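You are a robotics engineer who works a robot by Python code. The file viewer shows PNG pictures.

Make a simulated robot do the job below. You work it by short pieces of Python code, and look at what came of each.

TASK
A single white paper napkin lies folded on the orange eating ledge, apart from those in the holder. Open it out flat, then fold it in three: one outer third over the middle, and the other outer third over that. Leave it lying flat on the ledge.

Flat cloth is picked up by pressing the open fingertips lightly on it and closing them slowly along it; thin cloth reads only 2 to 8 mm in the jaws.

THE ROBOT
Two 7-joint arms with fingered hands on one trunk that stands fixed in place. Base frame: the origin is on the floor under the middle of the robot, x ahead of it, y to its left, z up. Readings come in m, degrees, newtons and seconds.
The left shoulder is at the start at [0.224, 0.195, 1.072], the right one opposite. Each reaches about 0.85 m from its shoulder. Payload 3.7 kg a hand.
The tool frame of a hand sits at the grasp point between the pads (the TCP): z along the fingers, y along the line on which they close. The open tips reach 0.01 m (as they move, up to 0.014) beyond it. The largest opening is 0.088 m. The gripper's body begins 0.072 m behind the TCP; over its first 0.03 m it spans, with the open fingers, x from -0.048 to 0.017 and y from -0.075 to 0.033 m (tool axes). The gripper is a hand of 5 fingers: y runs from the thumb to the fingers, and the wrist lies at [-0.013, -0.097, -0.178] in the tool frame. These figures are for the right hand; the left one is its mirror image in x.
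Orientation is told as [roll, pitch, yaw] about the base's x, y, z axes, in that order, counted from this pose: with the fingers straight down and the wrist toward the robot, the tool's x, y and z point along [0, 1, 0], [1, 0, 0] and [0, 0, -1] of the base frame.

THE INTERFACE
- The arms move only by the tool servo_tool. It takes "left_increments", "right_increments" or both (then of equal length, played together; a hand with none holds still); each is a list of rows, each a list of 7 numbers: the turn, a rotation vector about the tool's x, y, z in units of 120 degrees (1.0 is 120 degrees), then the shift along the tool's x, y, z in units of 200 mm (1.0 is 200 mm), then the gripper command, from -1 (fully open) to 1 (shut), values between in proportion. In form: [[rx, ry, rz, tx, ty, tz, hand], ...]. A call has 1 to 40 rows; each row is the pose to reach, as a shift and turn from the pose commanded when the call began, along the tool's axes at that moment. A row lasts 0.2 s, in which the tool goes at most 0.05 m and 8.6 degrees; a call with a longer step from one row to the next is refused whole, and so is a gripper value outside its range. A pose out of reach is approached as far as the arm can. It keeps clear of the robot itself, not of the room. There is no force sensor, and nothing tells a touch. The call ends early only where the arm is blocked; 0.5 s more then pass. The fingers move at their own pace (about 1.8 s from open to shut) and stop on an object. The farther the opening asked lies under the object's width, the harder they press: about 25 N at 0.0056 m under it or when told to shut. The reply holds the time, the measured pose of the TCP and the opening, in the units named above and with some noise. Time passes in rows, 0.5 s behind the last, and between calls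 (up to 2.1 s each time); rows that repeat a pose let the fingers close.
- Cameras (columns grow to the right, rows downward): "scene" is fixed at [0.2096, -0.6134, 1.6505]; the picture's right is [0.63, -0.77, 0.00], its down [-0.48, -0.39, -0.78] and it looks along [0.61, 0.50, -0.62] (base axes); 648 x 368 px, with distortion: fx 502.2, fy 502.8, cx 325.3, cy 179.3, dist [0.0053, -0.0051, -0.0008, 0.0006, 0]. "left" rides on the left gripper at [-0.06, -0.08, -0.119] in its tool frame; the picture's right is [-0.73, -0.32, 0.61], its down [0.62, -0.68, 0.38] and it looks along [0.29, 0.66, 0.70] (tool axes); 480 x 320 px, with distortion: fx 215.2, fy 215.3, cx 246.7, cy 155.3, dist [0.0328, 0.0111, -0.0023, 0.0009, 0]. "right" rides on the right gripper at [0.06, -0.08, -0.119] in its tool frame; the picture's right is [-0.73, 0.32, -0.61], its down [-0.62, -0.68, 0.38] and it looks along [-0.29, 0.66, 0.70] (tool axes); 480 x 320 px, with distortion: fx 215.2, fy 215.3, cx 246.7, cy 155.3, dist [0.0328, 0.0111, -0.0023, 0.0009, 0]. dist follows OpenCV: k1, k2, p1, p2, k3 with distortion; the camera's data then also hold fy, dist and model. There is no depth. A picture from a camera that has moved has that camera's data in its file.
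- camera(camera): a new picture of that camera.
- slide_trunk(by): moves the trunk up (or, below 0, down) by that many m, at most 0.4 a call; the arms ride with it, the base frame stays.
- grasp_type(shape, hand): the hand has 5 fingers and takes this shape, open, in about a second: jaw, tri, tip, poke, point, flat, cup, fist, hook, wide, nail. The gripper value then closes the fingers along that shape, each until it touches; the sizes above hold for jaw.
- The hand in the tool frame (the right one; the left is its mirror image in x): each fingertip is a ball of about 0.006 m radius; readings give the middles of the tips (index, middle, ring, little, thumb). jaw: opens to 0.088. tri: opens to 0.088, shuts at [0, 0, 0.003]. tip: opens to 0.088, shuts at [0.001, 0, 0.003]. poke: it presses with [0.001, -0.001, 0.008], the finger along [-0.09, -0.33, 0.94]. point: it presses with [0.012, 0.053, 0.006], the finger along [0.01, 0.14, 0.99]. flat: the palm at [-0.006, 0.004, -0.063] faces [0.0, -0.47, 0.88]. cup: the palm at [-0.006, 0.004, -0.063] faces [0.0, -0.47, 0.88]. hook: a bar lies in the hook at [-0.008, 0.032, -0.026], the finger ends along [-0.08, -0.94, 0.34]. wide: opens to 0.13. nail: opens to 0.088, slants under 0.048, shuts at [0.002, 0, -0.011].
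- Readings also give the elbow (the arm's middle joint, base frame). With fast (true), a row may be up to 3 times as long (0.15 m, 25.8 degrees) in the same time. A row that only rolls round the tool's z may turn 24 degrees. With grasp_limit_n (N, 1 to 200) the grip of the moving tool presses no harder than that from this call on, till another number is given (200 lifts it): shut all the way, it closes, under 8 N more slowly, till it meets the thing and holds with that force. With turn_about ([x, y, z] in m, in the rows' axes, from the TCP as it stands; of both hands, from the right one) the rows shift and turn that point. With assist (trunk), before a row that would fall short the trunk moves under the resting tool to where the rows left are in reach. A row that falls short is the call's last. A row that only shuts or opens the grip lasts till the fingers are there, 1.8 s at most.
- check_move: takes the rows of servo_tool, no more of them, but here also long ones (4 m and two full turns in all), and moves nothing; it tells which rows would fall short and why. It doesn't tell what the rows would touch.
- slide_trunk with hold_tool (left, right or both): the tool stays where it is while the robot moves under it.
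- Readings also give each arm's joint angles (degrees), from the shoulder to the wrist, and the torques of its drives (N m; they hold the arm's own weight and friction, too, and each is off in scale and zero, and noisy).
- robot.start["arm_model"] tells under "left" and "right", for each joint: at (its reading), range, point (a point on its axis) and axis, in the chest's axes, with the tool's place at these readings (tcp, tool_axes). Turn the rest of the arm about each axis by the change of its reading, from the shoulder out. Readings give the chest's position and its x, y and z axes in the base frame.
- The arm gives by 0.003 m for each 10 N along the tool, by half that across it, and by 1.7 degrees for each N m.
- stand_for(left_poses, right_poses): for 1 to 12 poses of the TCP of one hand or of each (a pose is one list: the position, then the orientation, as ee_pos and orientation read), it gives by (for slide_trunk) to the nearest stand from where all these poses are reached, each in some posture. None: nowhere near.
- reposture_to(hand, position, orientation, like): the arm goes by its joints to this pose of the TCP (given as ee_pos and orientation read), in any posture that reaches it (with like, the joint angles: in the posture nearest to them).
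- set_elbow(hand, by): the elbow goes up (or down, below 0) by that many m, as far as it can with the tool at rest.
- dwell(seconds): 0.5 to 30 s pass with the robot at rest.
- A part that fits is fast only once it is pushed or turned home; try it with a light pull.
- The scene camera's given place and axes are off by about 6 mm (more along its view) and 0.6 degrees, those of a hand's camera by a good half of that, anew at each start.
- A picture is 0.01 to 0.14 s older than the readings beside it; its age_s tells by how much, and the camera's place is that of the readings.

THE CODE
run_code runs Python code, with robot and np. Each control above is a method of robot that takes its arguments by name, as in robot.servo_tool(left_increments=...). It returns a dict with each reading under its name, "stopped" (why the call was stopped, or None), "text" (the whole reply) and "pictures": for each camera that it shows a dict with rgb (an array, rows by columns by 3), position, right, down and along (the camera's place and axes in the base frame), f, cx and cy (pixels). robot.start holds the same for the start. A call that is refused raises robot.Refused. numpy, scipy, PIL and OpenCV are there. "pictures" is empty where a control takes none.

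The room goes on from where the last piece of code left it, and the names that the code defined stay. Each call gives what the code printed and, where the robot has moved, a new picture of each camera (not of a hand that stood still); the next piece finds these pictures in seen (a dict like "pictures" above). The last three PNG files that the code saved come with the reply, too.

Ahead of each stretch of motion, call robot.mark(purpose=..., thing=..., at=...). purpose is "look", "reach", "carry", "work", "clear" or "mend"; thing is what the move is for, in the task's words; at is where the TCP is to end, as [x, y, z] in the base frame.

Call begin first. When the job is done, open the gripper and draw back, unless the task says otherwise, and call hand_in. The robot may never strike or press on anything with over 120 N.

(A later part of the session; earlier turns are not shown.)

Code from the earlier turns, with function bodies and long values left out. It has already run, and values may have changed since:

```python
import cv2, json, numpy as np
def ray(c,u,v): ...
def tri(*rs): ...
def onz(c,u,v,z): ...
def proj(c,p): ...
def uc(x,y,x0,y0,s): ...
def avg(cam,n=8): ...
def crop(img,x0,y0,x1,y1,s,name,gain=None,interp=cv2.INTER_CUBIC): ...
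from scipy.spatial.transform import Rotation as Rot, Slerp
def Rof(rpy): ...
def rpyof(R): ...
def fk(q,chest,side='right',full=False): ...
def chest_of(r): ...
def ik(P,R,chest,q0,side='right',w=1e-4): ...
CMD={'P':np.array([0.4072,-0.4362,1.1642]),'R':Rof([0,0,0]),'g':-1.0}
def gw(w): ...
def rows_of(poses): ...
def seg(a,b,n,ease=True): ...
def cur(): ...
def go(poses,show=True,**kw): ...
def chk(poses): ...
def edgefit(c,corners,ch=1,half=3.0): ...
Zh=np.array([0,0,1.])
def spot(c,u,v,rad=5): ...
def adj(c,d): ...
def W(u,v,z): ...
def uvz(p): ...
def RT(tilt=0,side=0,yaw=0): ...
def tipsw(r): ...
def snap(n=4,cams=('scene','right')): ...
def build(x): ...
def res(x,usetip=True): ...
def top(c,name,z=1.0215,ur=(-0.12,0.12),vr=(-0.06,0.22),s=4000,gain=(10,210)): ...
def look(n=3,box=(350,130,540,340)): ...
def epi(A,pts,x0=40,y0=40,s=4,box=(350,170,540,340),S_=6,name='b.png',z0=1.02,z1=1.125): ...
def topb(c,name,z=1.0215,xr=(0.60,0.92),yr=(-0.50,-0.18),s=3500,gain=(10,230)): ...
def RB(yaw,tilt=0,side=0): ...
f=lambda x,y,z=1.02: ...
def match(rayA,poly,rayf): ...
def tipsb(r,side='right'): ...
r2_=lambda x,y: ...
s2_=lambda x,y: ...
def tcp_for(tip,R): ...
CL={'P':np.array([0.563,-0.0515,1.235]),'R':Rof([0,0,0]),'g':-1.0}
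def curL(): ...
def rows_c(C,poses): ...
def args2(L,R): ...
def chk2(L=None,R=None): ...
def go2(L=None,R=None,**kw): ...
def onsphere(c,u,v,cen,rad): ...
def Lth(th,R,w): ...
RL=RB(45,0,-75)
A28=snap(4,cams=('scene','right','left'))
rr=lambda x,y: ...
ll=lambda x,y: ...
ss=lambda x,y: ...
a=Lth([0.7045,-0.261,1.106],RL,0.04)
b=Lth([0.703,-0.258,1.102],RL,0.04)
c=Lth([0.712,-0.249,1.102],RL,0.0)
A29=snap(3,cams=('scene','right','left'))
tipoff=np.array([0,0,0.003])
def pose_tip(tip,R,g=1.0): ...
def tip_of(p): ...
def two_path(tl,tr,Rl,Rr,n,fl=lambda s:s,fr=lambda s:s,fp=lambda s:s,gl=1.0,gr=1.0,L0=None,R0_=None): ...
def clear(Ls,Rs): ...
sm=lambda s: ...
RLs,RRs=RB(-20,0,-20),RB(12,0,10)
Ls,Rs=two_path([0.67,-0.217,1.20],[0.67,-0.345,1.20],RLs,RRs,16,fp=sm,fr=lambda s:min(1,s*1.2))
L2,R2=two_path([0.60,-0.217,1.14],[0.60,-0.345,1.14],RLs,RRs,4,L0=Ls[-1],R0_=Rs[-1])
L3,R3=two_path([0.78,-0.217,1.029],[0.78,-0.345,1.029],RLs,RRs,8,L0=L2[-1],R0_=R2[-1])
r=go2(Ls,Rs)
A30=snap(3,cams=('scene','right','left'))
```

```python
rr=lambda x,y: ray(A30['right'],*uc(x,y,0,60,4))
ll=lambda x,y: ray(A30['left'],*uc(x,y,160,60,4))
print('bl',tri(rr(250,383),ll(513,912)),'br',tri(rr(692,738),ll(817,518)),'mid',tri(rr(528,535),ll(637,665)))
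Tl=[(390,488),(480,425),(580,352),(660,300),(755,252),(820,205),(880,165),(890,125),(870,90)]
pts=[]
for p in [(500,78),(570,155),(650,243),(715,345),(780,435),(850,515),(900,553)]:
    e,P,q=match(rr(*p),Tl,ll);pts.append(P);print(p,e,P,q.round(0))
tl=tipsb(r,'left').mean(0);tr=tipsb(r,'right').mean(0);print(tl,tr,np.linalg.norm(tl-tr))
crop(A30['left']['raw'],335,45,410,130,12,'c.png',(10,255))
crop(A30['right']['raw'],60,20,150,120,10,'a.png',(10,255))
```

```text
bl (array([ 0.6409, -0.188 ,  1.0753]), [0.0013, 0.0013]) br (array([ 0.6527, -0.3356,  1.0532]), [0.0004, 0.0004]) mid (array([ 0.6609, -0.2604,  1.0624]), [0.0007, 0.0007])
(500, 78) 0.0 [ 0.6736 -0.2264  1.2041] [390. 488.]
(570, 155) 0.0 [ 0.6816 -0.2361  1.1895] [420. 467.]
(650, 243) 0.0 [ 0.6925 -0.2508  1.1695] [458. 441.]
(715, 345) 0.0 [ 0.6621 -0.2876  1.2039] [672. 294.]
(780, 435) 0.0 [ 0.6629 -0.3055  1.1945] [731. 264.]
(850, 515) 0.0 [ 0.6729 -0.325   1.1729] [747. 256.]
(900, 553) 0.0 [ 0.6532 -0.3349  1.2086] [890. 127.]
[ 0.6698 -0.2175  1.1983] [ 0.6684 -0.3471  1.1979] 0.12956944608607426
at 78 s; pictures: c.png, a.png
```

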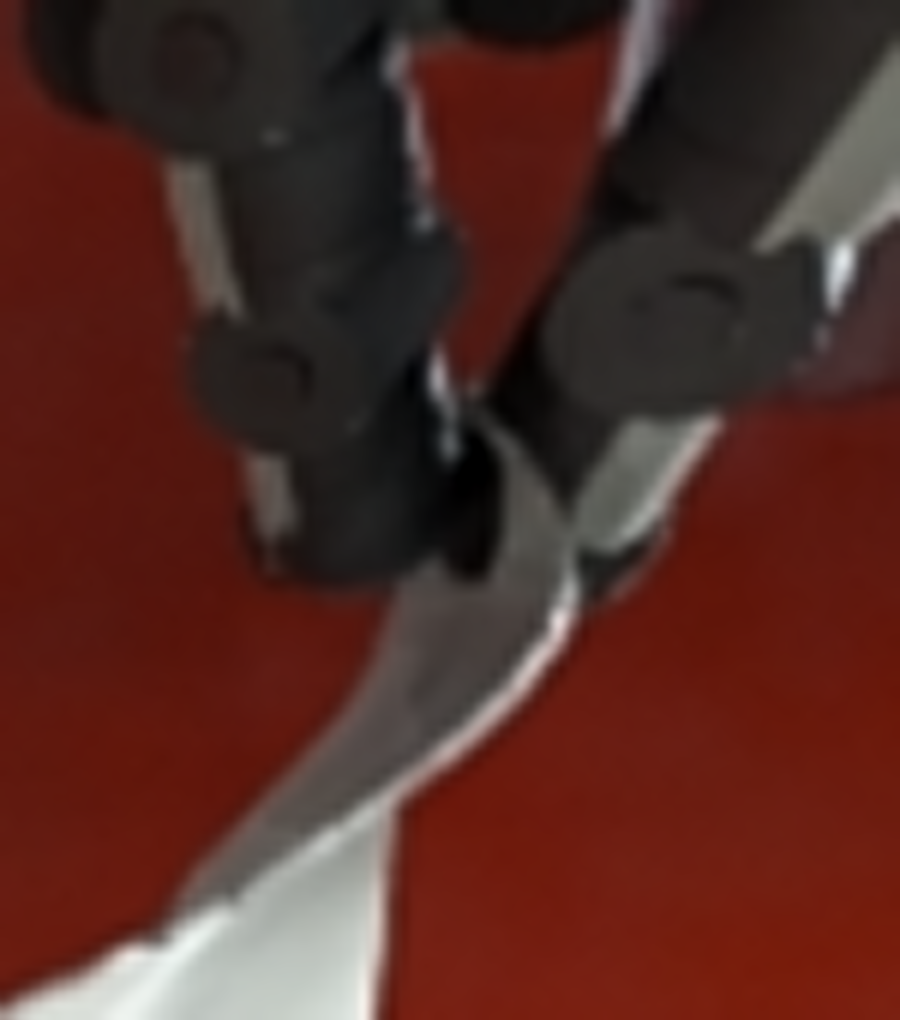

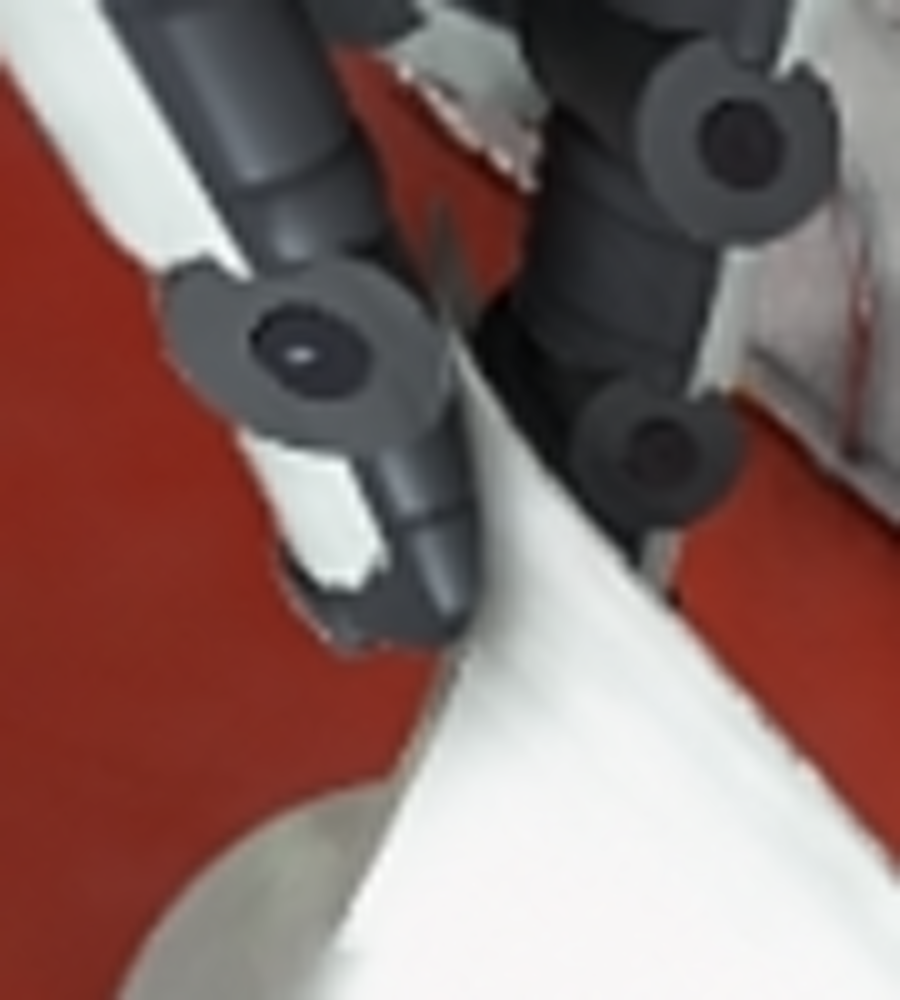

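```python
robot.mark(purpose="work",thing="lay the napkin out flat",at=[0.787,-0.348,1.033])
from scipy.interpolate import CubicSpline
def spl(keys,n):
    keys=np.array(keys,float);d=np.r_[0,np.cumsum(np.linalg.norm(np.diff(keys[:,:3],axis=0),axis=1))]
    s=np.array([sm(i/n) for i in range(1,n+1)])*d[-1]
    return CubicSpline(d,keys,bc_type='natural')(s)
l0,r0=tip_of(curL()),tip_of(cur())
keys=[np.r_[l0,r0],
 [0.625,-0.214,1.180, 0.625,-0.347,1.190],
 [0.607,-0.213,1.125, 0.610,-0.348,1.140],
 [0.650,-0.213,1.080, 0.660,-0.348,1.090],
 [0.715,-0.213,1.045, 0.730,-0.348,1.050],
 [0.770,-0.213,1.031, 0.787,-0.348,1.031]]
K=spl(keys,24)
RLe,RRe=RB(-15,0,-15),RB(5,0,5)
sl=Slerp([0,1],Rot.from_matrix([CL['R'],RLe]));sr=Slerp([0,1],Rot.from_matrix([CMD['R'],RRe]))
Ls=[pose_tip(k[:3],sl((i+1)/24).as_matrix()) for i,k in enumerate(K)];Rs=[pose_tip(k[3:],sr((i+1)/24).as_matrix()) for i,k in enumerate(K)]
print(K[::3].round(3),min(clear(Ls,Rs)))
t=chk2(Ls,Rs);print(t)
if t.startswith('every'):
    r=go2(Ls,Rs)
    A31=snap(3,cams=('scene','right','left'))
    topb(A31['right'],'a.png',xr=(0.60,0.86),yr=(-0.42,-0.14),gain=(10,255));topb(A31['left'],'c.png',xr=(0.60,0.86),yr=(-0.42,-0.14),gain=(10,255))
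```

```text
[[ 0.663 -0.217  1.198  0.663 -0.345  1.2  ]
 [ 0.637 -0.215  1.188  0.636 -0.347  1.196]
 [ 0.611 -0.213  1.159  0.612 -0.348  1.173]
 [ 0.611 -0.213  1.115  0.615 -0.348  1.13 ]
 [ 0.647 -0.213  1.082  0.657 -0.348  1.092]
 [ 0.688 -0.213  1.057  0.701 -0.348  1.064]
 [ 0.724 -0.213  1.042  0.74  -0.348  1.046]
 [ 0.755 -0.213  1.034  0.772 -0.348  1.036]] 0.09
every row is in reach
left fingertips at the last pose, as now bent (base frame): [[0.774, -0.216, 1.03], [0.773, -0.193, 1.079], [0.775, -0.178, 1.081], [0.777, -0.168, 1.083], [0.766, -0.21, 1.03]]
right fingertips at the last pose, as now bent (base frame): [[0.791, -0.347, 1.03], [0.786, -0.36, 1.077], [0.785, -0.374, 1.082], [0.785, -0.385, 1.086], [0.781, -0.352, 1.03]]
stopped None t 83.5
  left [0.7702, -0.2128, 1.0348] err [-0.     -0.0005  0.0009] rot err 0.4 w 0.0001 tips [[0.7747, -0.216, 1.0312], [0.7674, -0.2095, 1.0308]]
     q [140.8, -5.1, -88.1, 60.0, -99.6, 64.1, -120.3] elb [0.5418, 0.1366, 1.1538] tq [16.34, 1.43, 6.79, -1.42, -0.24, -0.39, -0.06]
  right [0.786, -0.3477, 1.0334] err [-0.001   0.0006 -0.0006] rot err 0.5 w 0.0 tips [[0.7887, -0.346, 1.03], [0.779, -0.3501, 1.0305]]
     q [-16.3, 123.0, 57.8, 81.3, -76.1, 56.2, -162.7] elb [0.3931, -0.459, 1.1813] tq [13.4, 7.64, 7.02, -2.07, -0.09, -0.5, 0.0]
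at 83 s; pictures: scene, right, left, a.png, c.png
```

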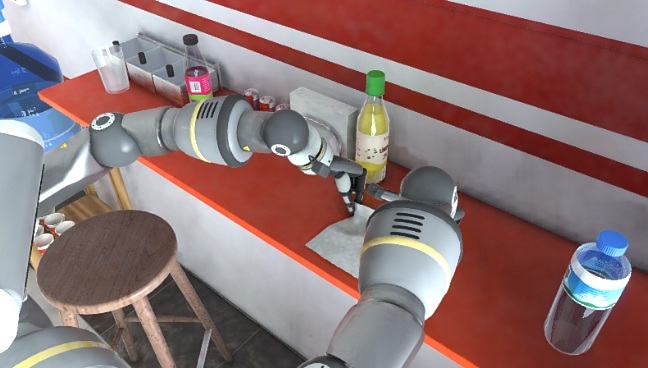

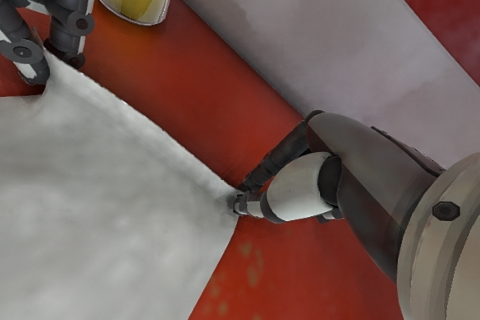

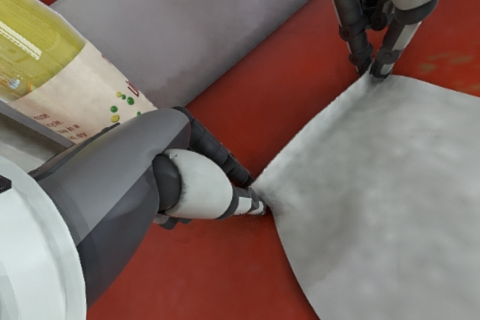

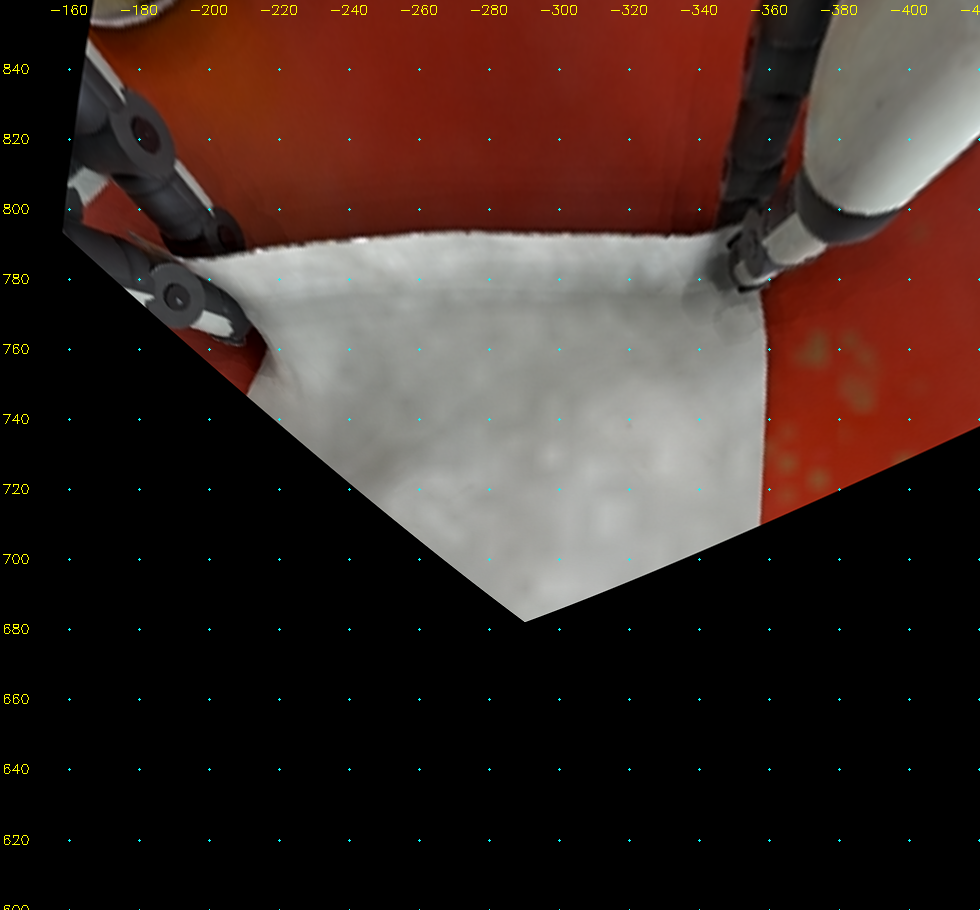

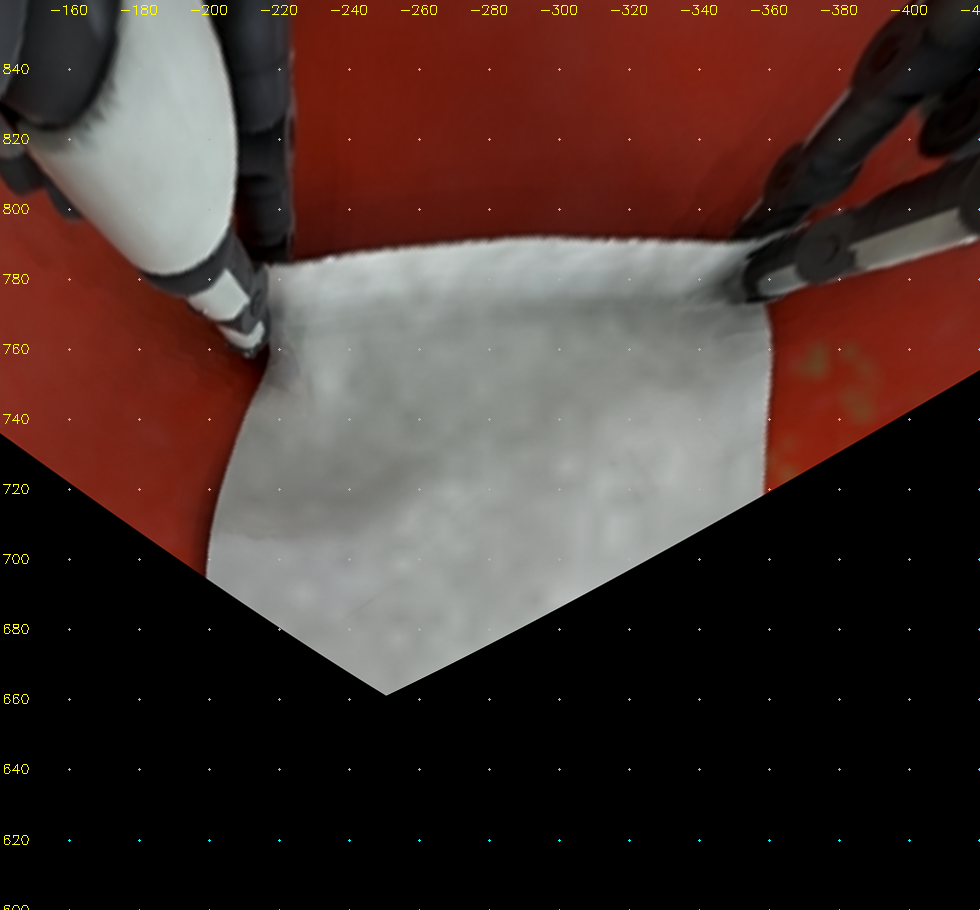

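```python
robot.mark(purpose="clear",thing="napkin",at=[0.78,-0.348,1.075])
def rel(C,ws,shift,dz):
    return [(C['P']+C['R'][:,1]*s+Zh*z,C['R'],gw(w)) for w,s,z in zip(ws,shift,dz)]
ws=[0.008,0.016,0.024,0.032,0.036,0.036,0.036,0.036]
sh=[0.004,0.009,0.014,0.020,0.024,0.024,0.018,0.008]
dz=[0,0,0,0,0.002,0.012,0.028,0.042]
Ls=rel(CL,ws,sh,dz);Rs=rel(CMD,ws,sh,dz)
t=chk2(Ls,Rs);print(t)
if t.startswith('every'):
    r=go2(Ls,Rs)
    A32=snap(3,cams=('scene','right','left'))
    topb(A32['right'],'a.png',xr=(0.60,0.86),yr=(-0.42,-0.14),gain=(10,255));topb(A32['left'],'c.png',xr=(0.60,0.86),yr=(-0.42,-0.14),gain=(10,255))
```

```text
every row is in reach
left fingertips at the last pose, as now bent (base frame): [[0.782, -0.218, 1.072], [0.781, -0.196, 1.121], [0.783, -0.18, 1.123], [0.784, -0.17, 1.125], [0.774, -0.212, 1.072]]
right fingertips at the last pose, as now bent (base frame): [[0.799, -0.346, 1.072], [0.794, -0.359, 1.119], [0.793, -0.374, 1.124], [0.793, -0.384, 1.128], [0.789, -0.35, 1.072]]
stopped None t 85.5
  left [0.7766, -0.2141, 1.0751] err [-0.0013  0.0002 -0.0008] rot err 0.4 w 0.0344 tips [[0.8, -0.2212, 1.0714], [0.7532, -0.2086, 1.0717]]
     q [143.5, -8.7, -85.5, 50.9, -96.1, 67.4, -126.2] elb [0.5324, 0.1142, 1.1736] tq [17.48, 2.33, 6.41, -1.03, -0.16, -0.35, -0.04]
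  right [0.7943, -0.3458, 1.0749] err [-0.0007  0.0018 -0.0011] rot err 0.4 w 0.0368 tips [[0.8181, -0.3433, 1.0723], [0.7691, -0.3482, 1.0731]]
     q [-16.2, 126.3, 61.2, 75.1, -73.6, 61.0, -165.5] elb [0.4068, -0.4478, 1.1972] tq [14.8, 7.0, 6.99, -2.22, 0.09, -0.4, -0.04]
at 85 s; pictures: scene, right, left, a.png, c.png
```

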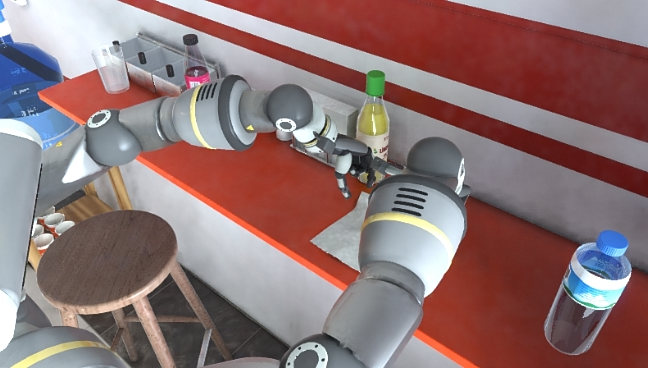

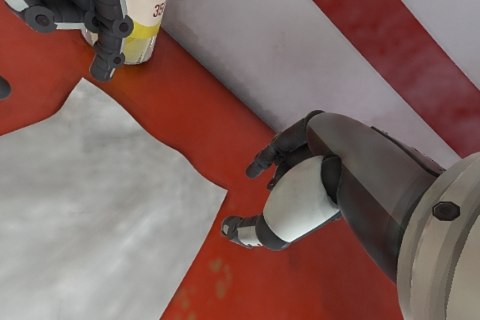

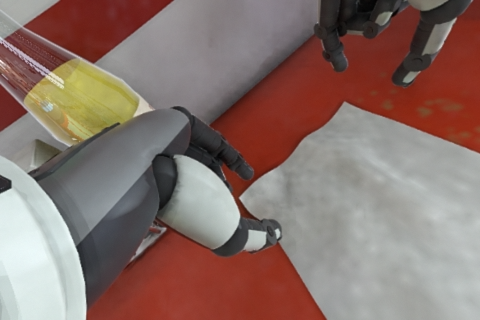

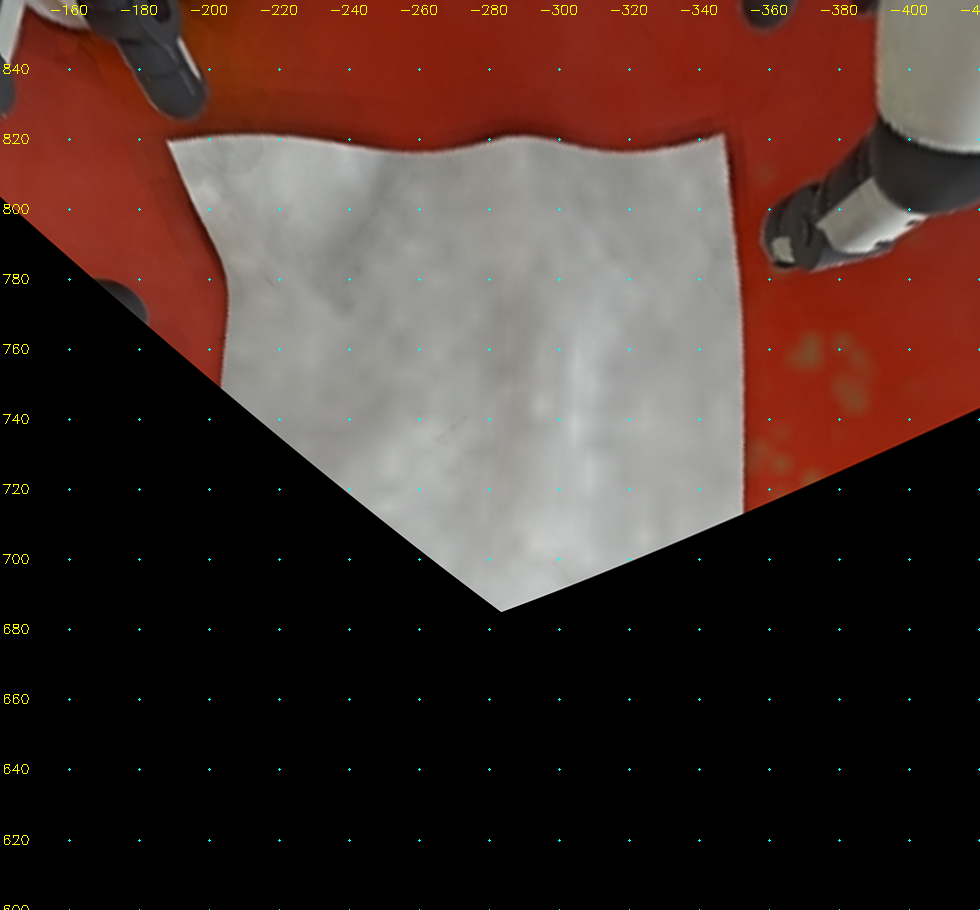

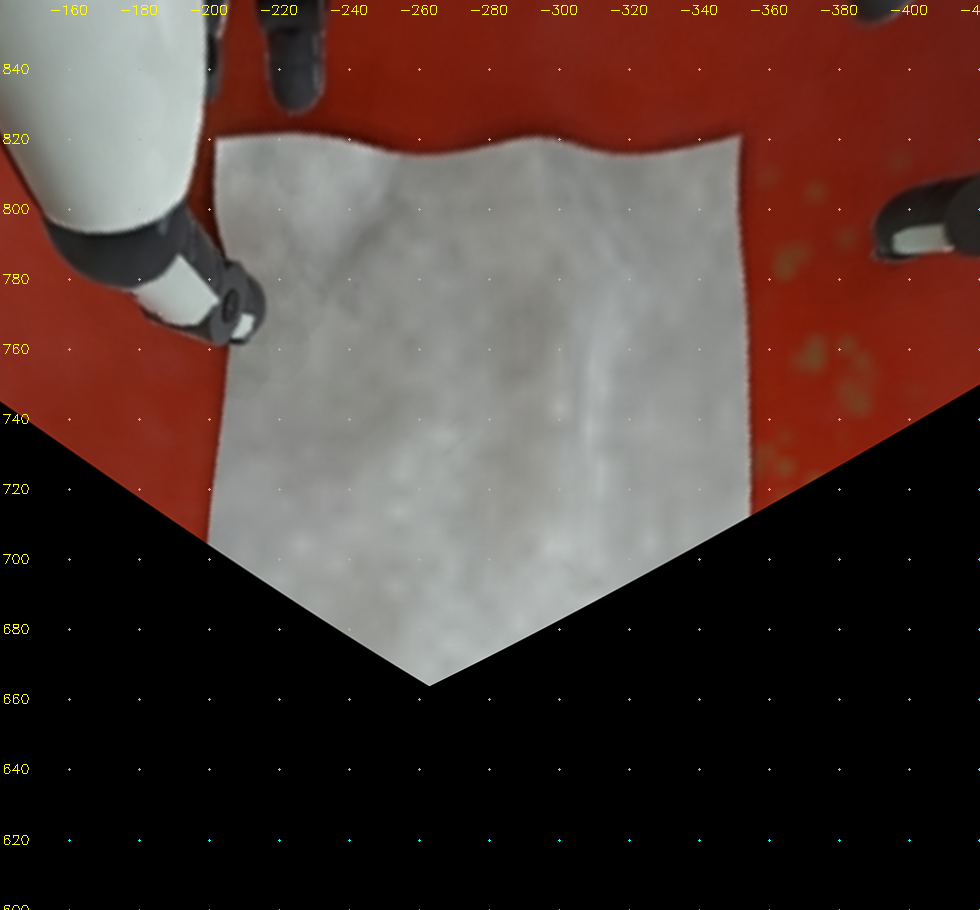

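```python
def tp(px,py,xr=(0.60,0.86),yr=(-0.42,-0.14),s=3500,z=1.0215): return np.array([xr[1]-py/s,yr[1]-px/s,z])
def rayto(c,p): o=np.array(c['position']);d=p-o;return o,d/np.linalg.norm(d)
rr=lambda x,y: rayto(A32['right'],tp(x,y));ll=lambda x,y: rayto(A32['left'],tp(x,y))
print('FL',tri(rr(167,141),ll(216,137)),'FR',tri(rr(724,133),ll(741,135)))
print('hump',tri(rr(520,136),ll(542,137)),'valley',tri(rr(420,153),ll(428,155)),tri(rr(628,153),ll(632,155)),'hump2',tri(rr(265,134),ll(295,133)))
print('spots',tri(rr(805,352),ll(811,353)),tri(rr(855,395),ll(857,398)))
for y in (170,200,230,260,300,380): 
    ir=topb(A32['right'],None,xr=(0.60,0.86),yr=(-0.42,-0.14),gain=(10,255))[y,:,2];il=topb(A32['left'],None,xr=(0.60,0.86),yr=(-0.42,-0.14),gain=(10,255))[y,:,2]
    print(y,'right edge px',600+np.where(ir[600:758]>80)[0].max(),600+np.where(il[600:800]>80)[0].max())
print('near-left',onz(A32['scene'],310,241,1.0215))
crop(A32['scene']['raw'],295,175,385,285,10,'b.png',(30,255))
```

```text
FL (array([ 0.8031, -0.2045,  1.0477]), [0.0002, 0.0002]) FR (array([ 0.8146, -0.3442,  1.0322]), [0.0005, 0.0005])
hump (array([ 0.8124, -0.2896,  1.0346]), [0.0004, 0.0004]) valley (array([ 0.813 , -0.2612,  1.0263]), [0.0003, 0.0003]) (array([ 0.8143, -0.3192,  1.0241]), [0.0003, 0.0003]) hump2 (array([ 0.8106, -0.224 ,  1.0384]), [0.0003, 0.0003])
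spots (array([ 0.7581, -0.3686,  1.0253]), [0.0002, 0.0002]) (array([ 0.7464, -0.3837,  1.0228]), [0.0005, 0.0005])
170 right edge px 728 737
200 right edge px 730 737
230 right edge px 733 739
260 right edge px 737 741
300 right edge px 740 744
380 right edge px 743 747
near-left [ 0.6636 -0.1978  1.0215]
at 85 s; pictures: b.png
```

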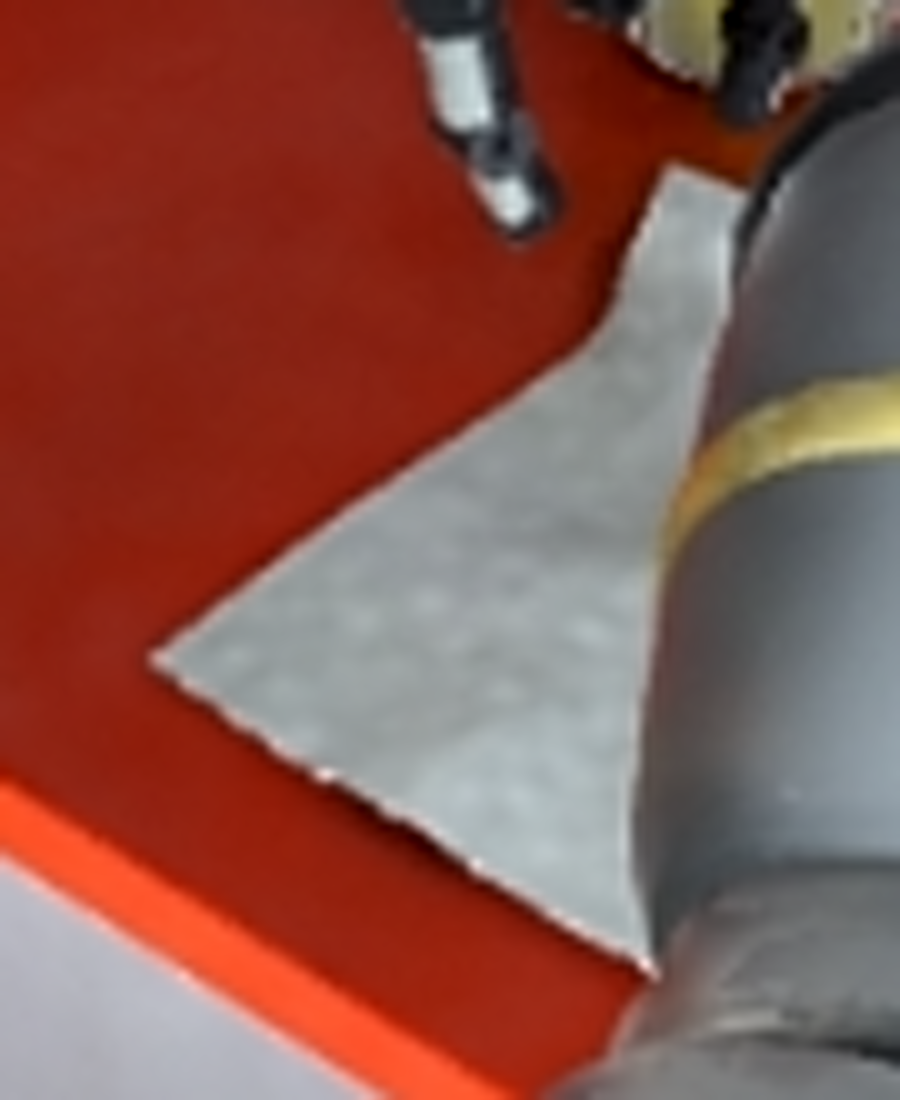

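```python
robot.mark(purpose="work",thing="smooth the napkin flat",at=[0.779,-0.342,1.028])
gl,gr=CL['g'],CMD['g'];Rl,Rr=CL['R'],CMD['R']
Lk=[(0.779,-0.212,1.056),(0.780,-0.210,1.040),(0.780,-0.209,1.032),(0.780,-0.209,1.0296),(0.780,-0.2065,1.0296),(0.780,-0.204,1.0296),(0.780,-0.204,1.0296),(0.780,-0.204,1.0296)]
Rk=[(0.787,-0.343,1.056),(0.781,-0.339,1.040),(0.779,-0.338,1.031),(0.779,-0.338,1.0285),(0.779,-0.3405,1.0285),(0.779,-0.343,1.0285),(0.779,-0.343,1.0285),(0.779,-0.343,1.0285)]
Ls=[(np.array(p),Rl,gl) for p in Lk];Rs=[(np.array(p),Rr,gr) for p in Rk]
print(min(clear(Ls,Rs)));t=chk2(Ls,Rs);print(t)
def both_top(A,xr=(0.60,0.86),yr=(-0.42,-0.14)):
    topb(A['right'],'a.png',xr=xr,yr=yr,gain=(10,255));topb(A['left'],'c.png',xr=xr,yr=yr,gain=(10,255))
if t.startswith('every'):
    r=go2(Ls,Rs)
    A33=snap(3,cams=('scene','right','left'));both_top(A33)
```

```text
0.082
every row is in reach
left fingertips at the last pose, as now bent (base frame): [[0.802, -0.212, 1.026], [0.781, -0.188, 1.065], [0.782, -0.172, 1.069], [0.784, -0.162, 1.072], [0.756, -0.199, 1.026]]
right fingertips at the last pose, as now bent (base frame): [[0.804, -0.341, 1.025], [0.778, -0.354, 1.067], [0.777, -0.369, 1.073], [0.776, -0.378, 1.077], [0.755, -0.345, 1.026]]
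stopped None t 87.5
  left [0.7783, -0.205, 1.0309] err [-0.0017 -0.001   0.0013] rot err 0.4 w 0.035 tips [[0.8017, -0.2121, 1.0272], [0.754, -0.1988, 1.0277]]
     q [139.6, -4.7, -88.3, 58.4, -99.5, 63.8, -122.1] elb [0.5424, 0.1385, 1.1552] tq [16.59, 1.43, 5.75, -1.05, -0.2, 0.03, -0.1]
  right [0.7798, -0.3417, 1.0304] err [0.0008 0.0013 0.0019] rot err 0.5 w 0.036 tips [[0.8036, -0.3392, 1.0278], [0.7563, -0.343, 1.0267]]
     q [-16.7, 122.2, 57.8, 83.8, -77.6, 55.8, -160.7] elb [0.3908, -0.4626, 1.1796] tq [11.3, 6.13, 4.94, -1.8, -0.34, 0.14, -0.2]
at 88 s; pictures: scene, right, left, a.png, c.png
```

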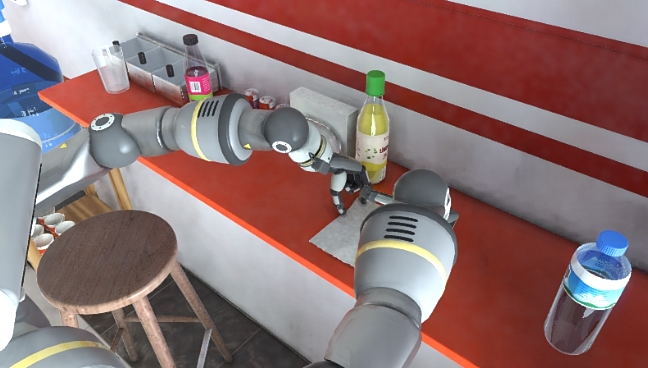

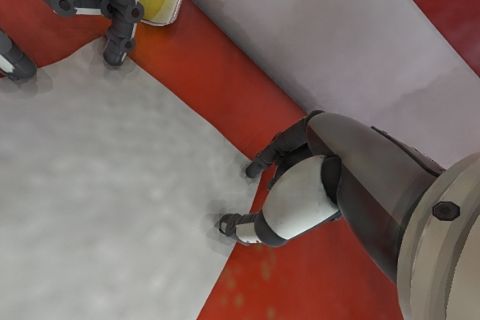

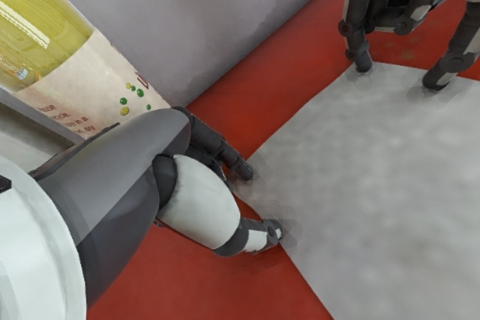

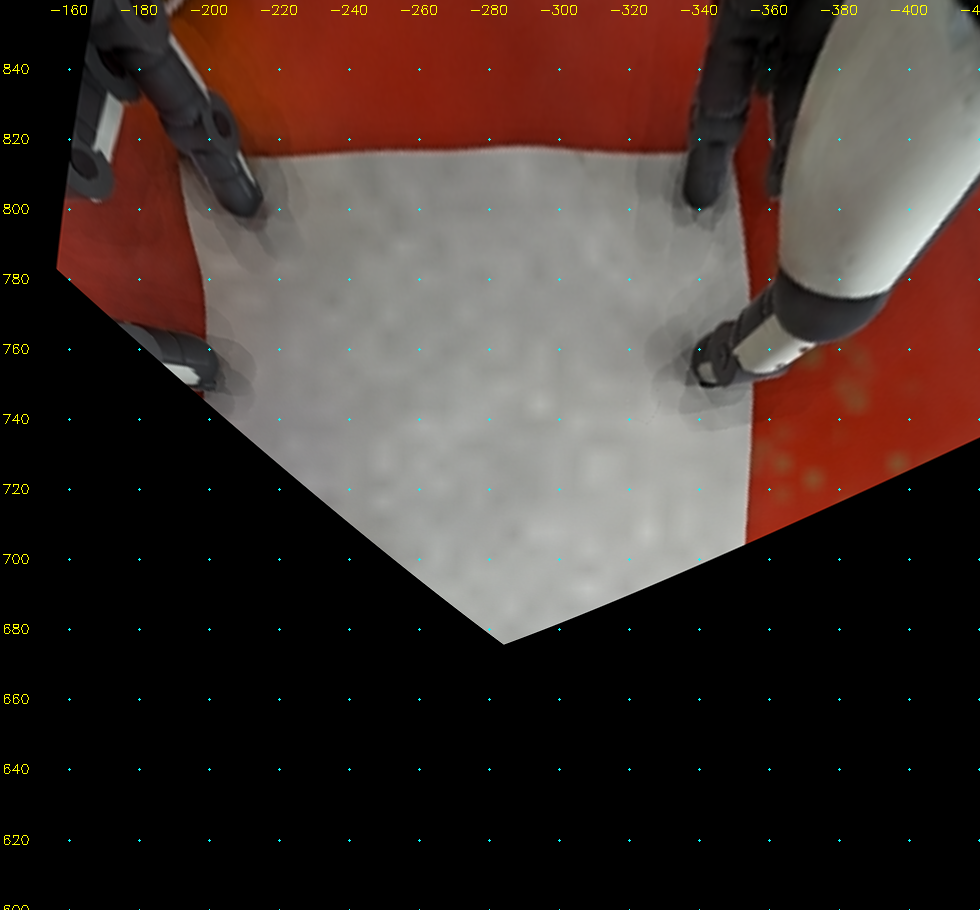

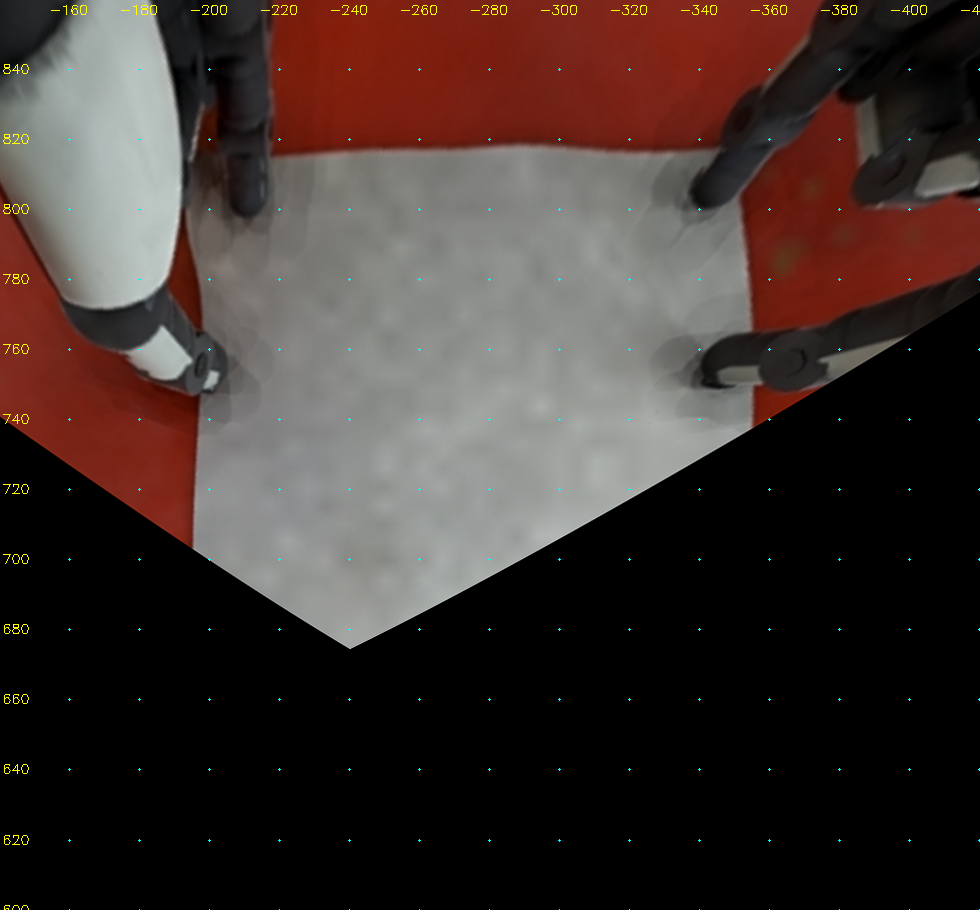

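```python
import inspect
A=snap(3)
from PIL import Image
for k in A:
    print(k, A[k].keys())
Image.fromarray(np.clip(A['scene']['rgb'],0,255).astype(np.uint8)).resize((1296,736)).save('s.png')
Image.fromarray(np.clip(A['right']['rgb'],0,255).astype(np.uint8)).resize((960,640)).save('r.png')
Image.fromarray(np.clip(A['left']['rgb'],0,255).astype(np.uint8)).resize((960,640)).save('l.png')
print(CMD,CL)
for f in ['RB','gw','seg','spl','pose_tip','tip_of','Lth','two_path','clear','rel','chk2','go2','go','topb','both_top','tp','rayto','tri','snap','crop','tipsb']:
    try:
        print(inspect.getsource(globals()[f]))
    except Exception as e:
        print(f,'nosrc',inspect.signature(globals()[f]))
```

```text
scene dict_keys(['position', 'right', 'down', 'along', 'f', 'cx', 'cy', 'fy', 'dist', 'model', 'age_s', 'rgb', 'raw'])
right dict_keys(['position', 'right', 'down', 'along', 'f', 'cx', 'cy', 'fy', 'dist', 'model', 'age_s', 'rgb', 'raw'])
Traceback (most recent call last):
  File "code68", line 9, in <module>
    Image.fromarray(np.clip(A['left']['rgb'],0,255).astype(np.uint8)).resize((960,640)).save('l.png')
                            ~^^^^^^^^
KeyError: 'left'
at 88 s; pictures: s.png, r.png
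```

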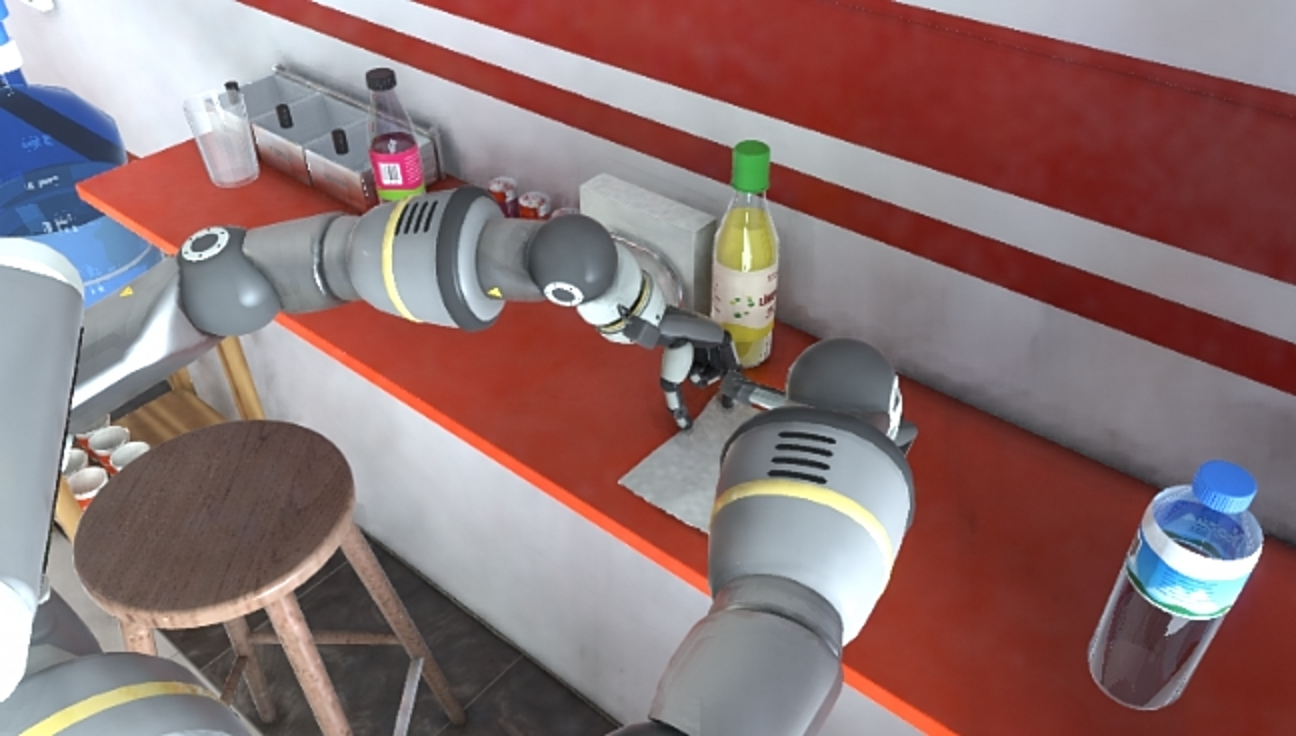

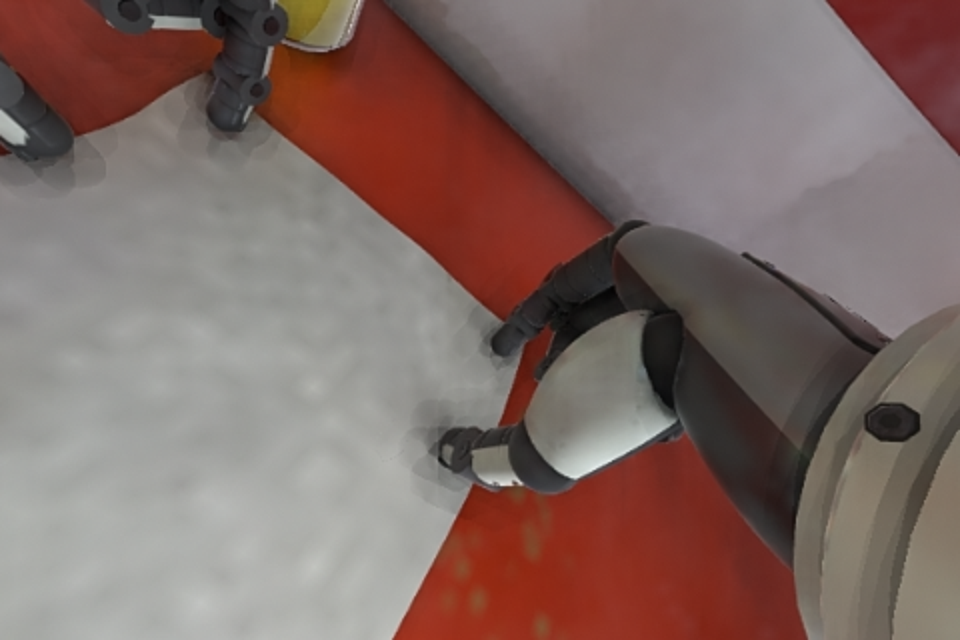

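```python
L0,R0c=curL(),cur()
Lt=(L0[0]+np.array([-0.004,0,0.034]),L0[1],L0[2]);Rt=(R0c[0]+np.array([-0.004,0,0.034]),R0c[1],R0c[2])
Ls=seg(L0,Lt,5);Rs=seg(R0c,Rt,5)
print(chk2(Ls,Rs))
robot.mark(purpose='clear',thing='napkin',at=Rt[0].round(3).tolist())
r=go2(Ls,Rs)
A=snap(4,('scene','right','left'))
both_top(A)
Image.fromarray(np.clip(A['scene']['rgb'],0,255).astype(np.uint8)).resize((1296,736)).save('s.png')
```

```text
every row is in reach
left fingertips at the last pose, as now bent (base frame): [[0.798, -0.212, 1.06], [0.777, -0.187, 1.099], [0.778, -0.172, 1.103], [0.78, -0.162, 1.106], [0.751, -0.199, 1.06]]
right fingertips at the last pose, as now bent (base frame): [[0.8, -0.341, 1.059], [0.774, -0.354, 1.101], [0.773, -0.369, 1.107], [0.772, -0.378, 1.111], [0.752, -0.344, 1.059]]
stopped None t 89.0
  left [0.7753, -0.2045, 1.0622] err [-0.0007 -0.0005 -0.0014] rot err 0.4 w 0.0344 tips [[0.7991, -0.2103, 1.0586], [0.751, -0.1983, 1.059]]
     q [142.8, -5.6, -86.3, 56.5, -97.4, 66.7, -123.6] elb [0.5388, 0.1295, 1.1682] tq [17.1, 1.57, 6.42, -1.23, -0.24, -0.42, -0.06]
  right [0.7756, -0.3419, 1.0597] err [ 0.0006  0.0011 -0.0028] rot err 0.5 w 0.0379 tips [[0.7994, -0.3394, 1.0572], [0.7502, -0.3438, 1.0582]]
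     q [-14.1, 122.5, 59.8, 82.5, -76.5, 60.1, -161.6] elb [0.3878, -0.4593, 1.1898] tq [13.62, 8.19, 7.51, -2.16, 0.01, -0.5, -0.02]
at 89 s; pictures: scene, right, left, a.png, c.png, s.png
```

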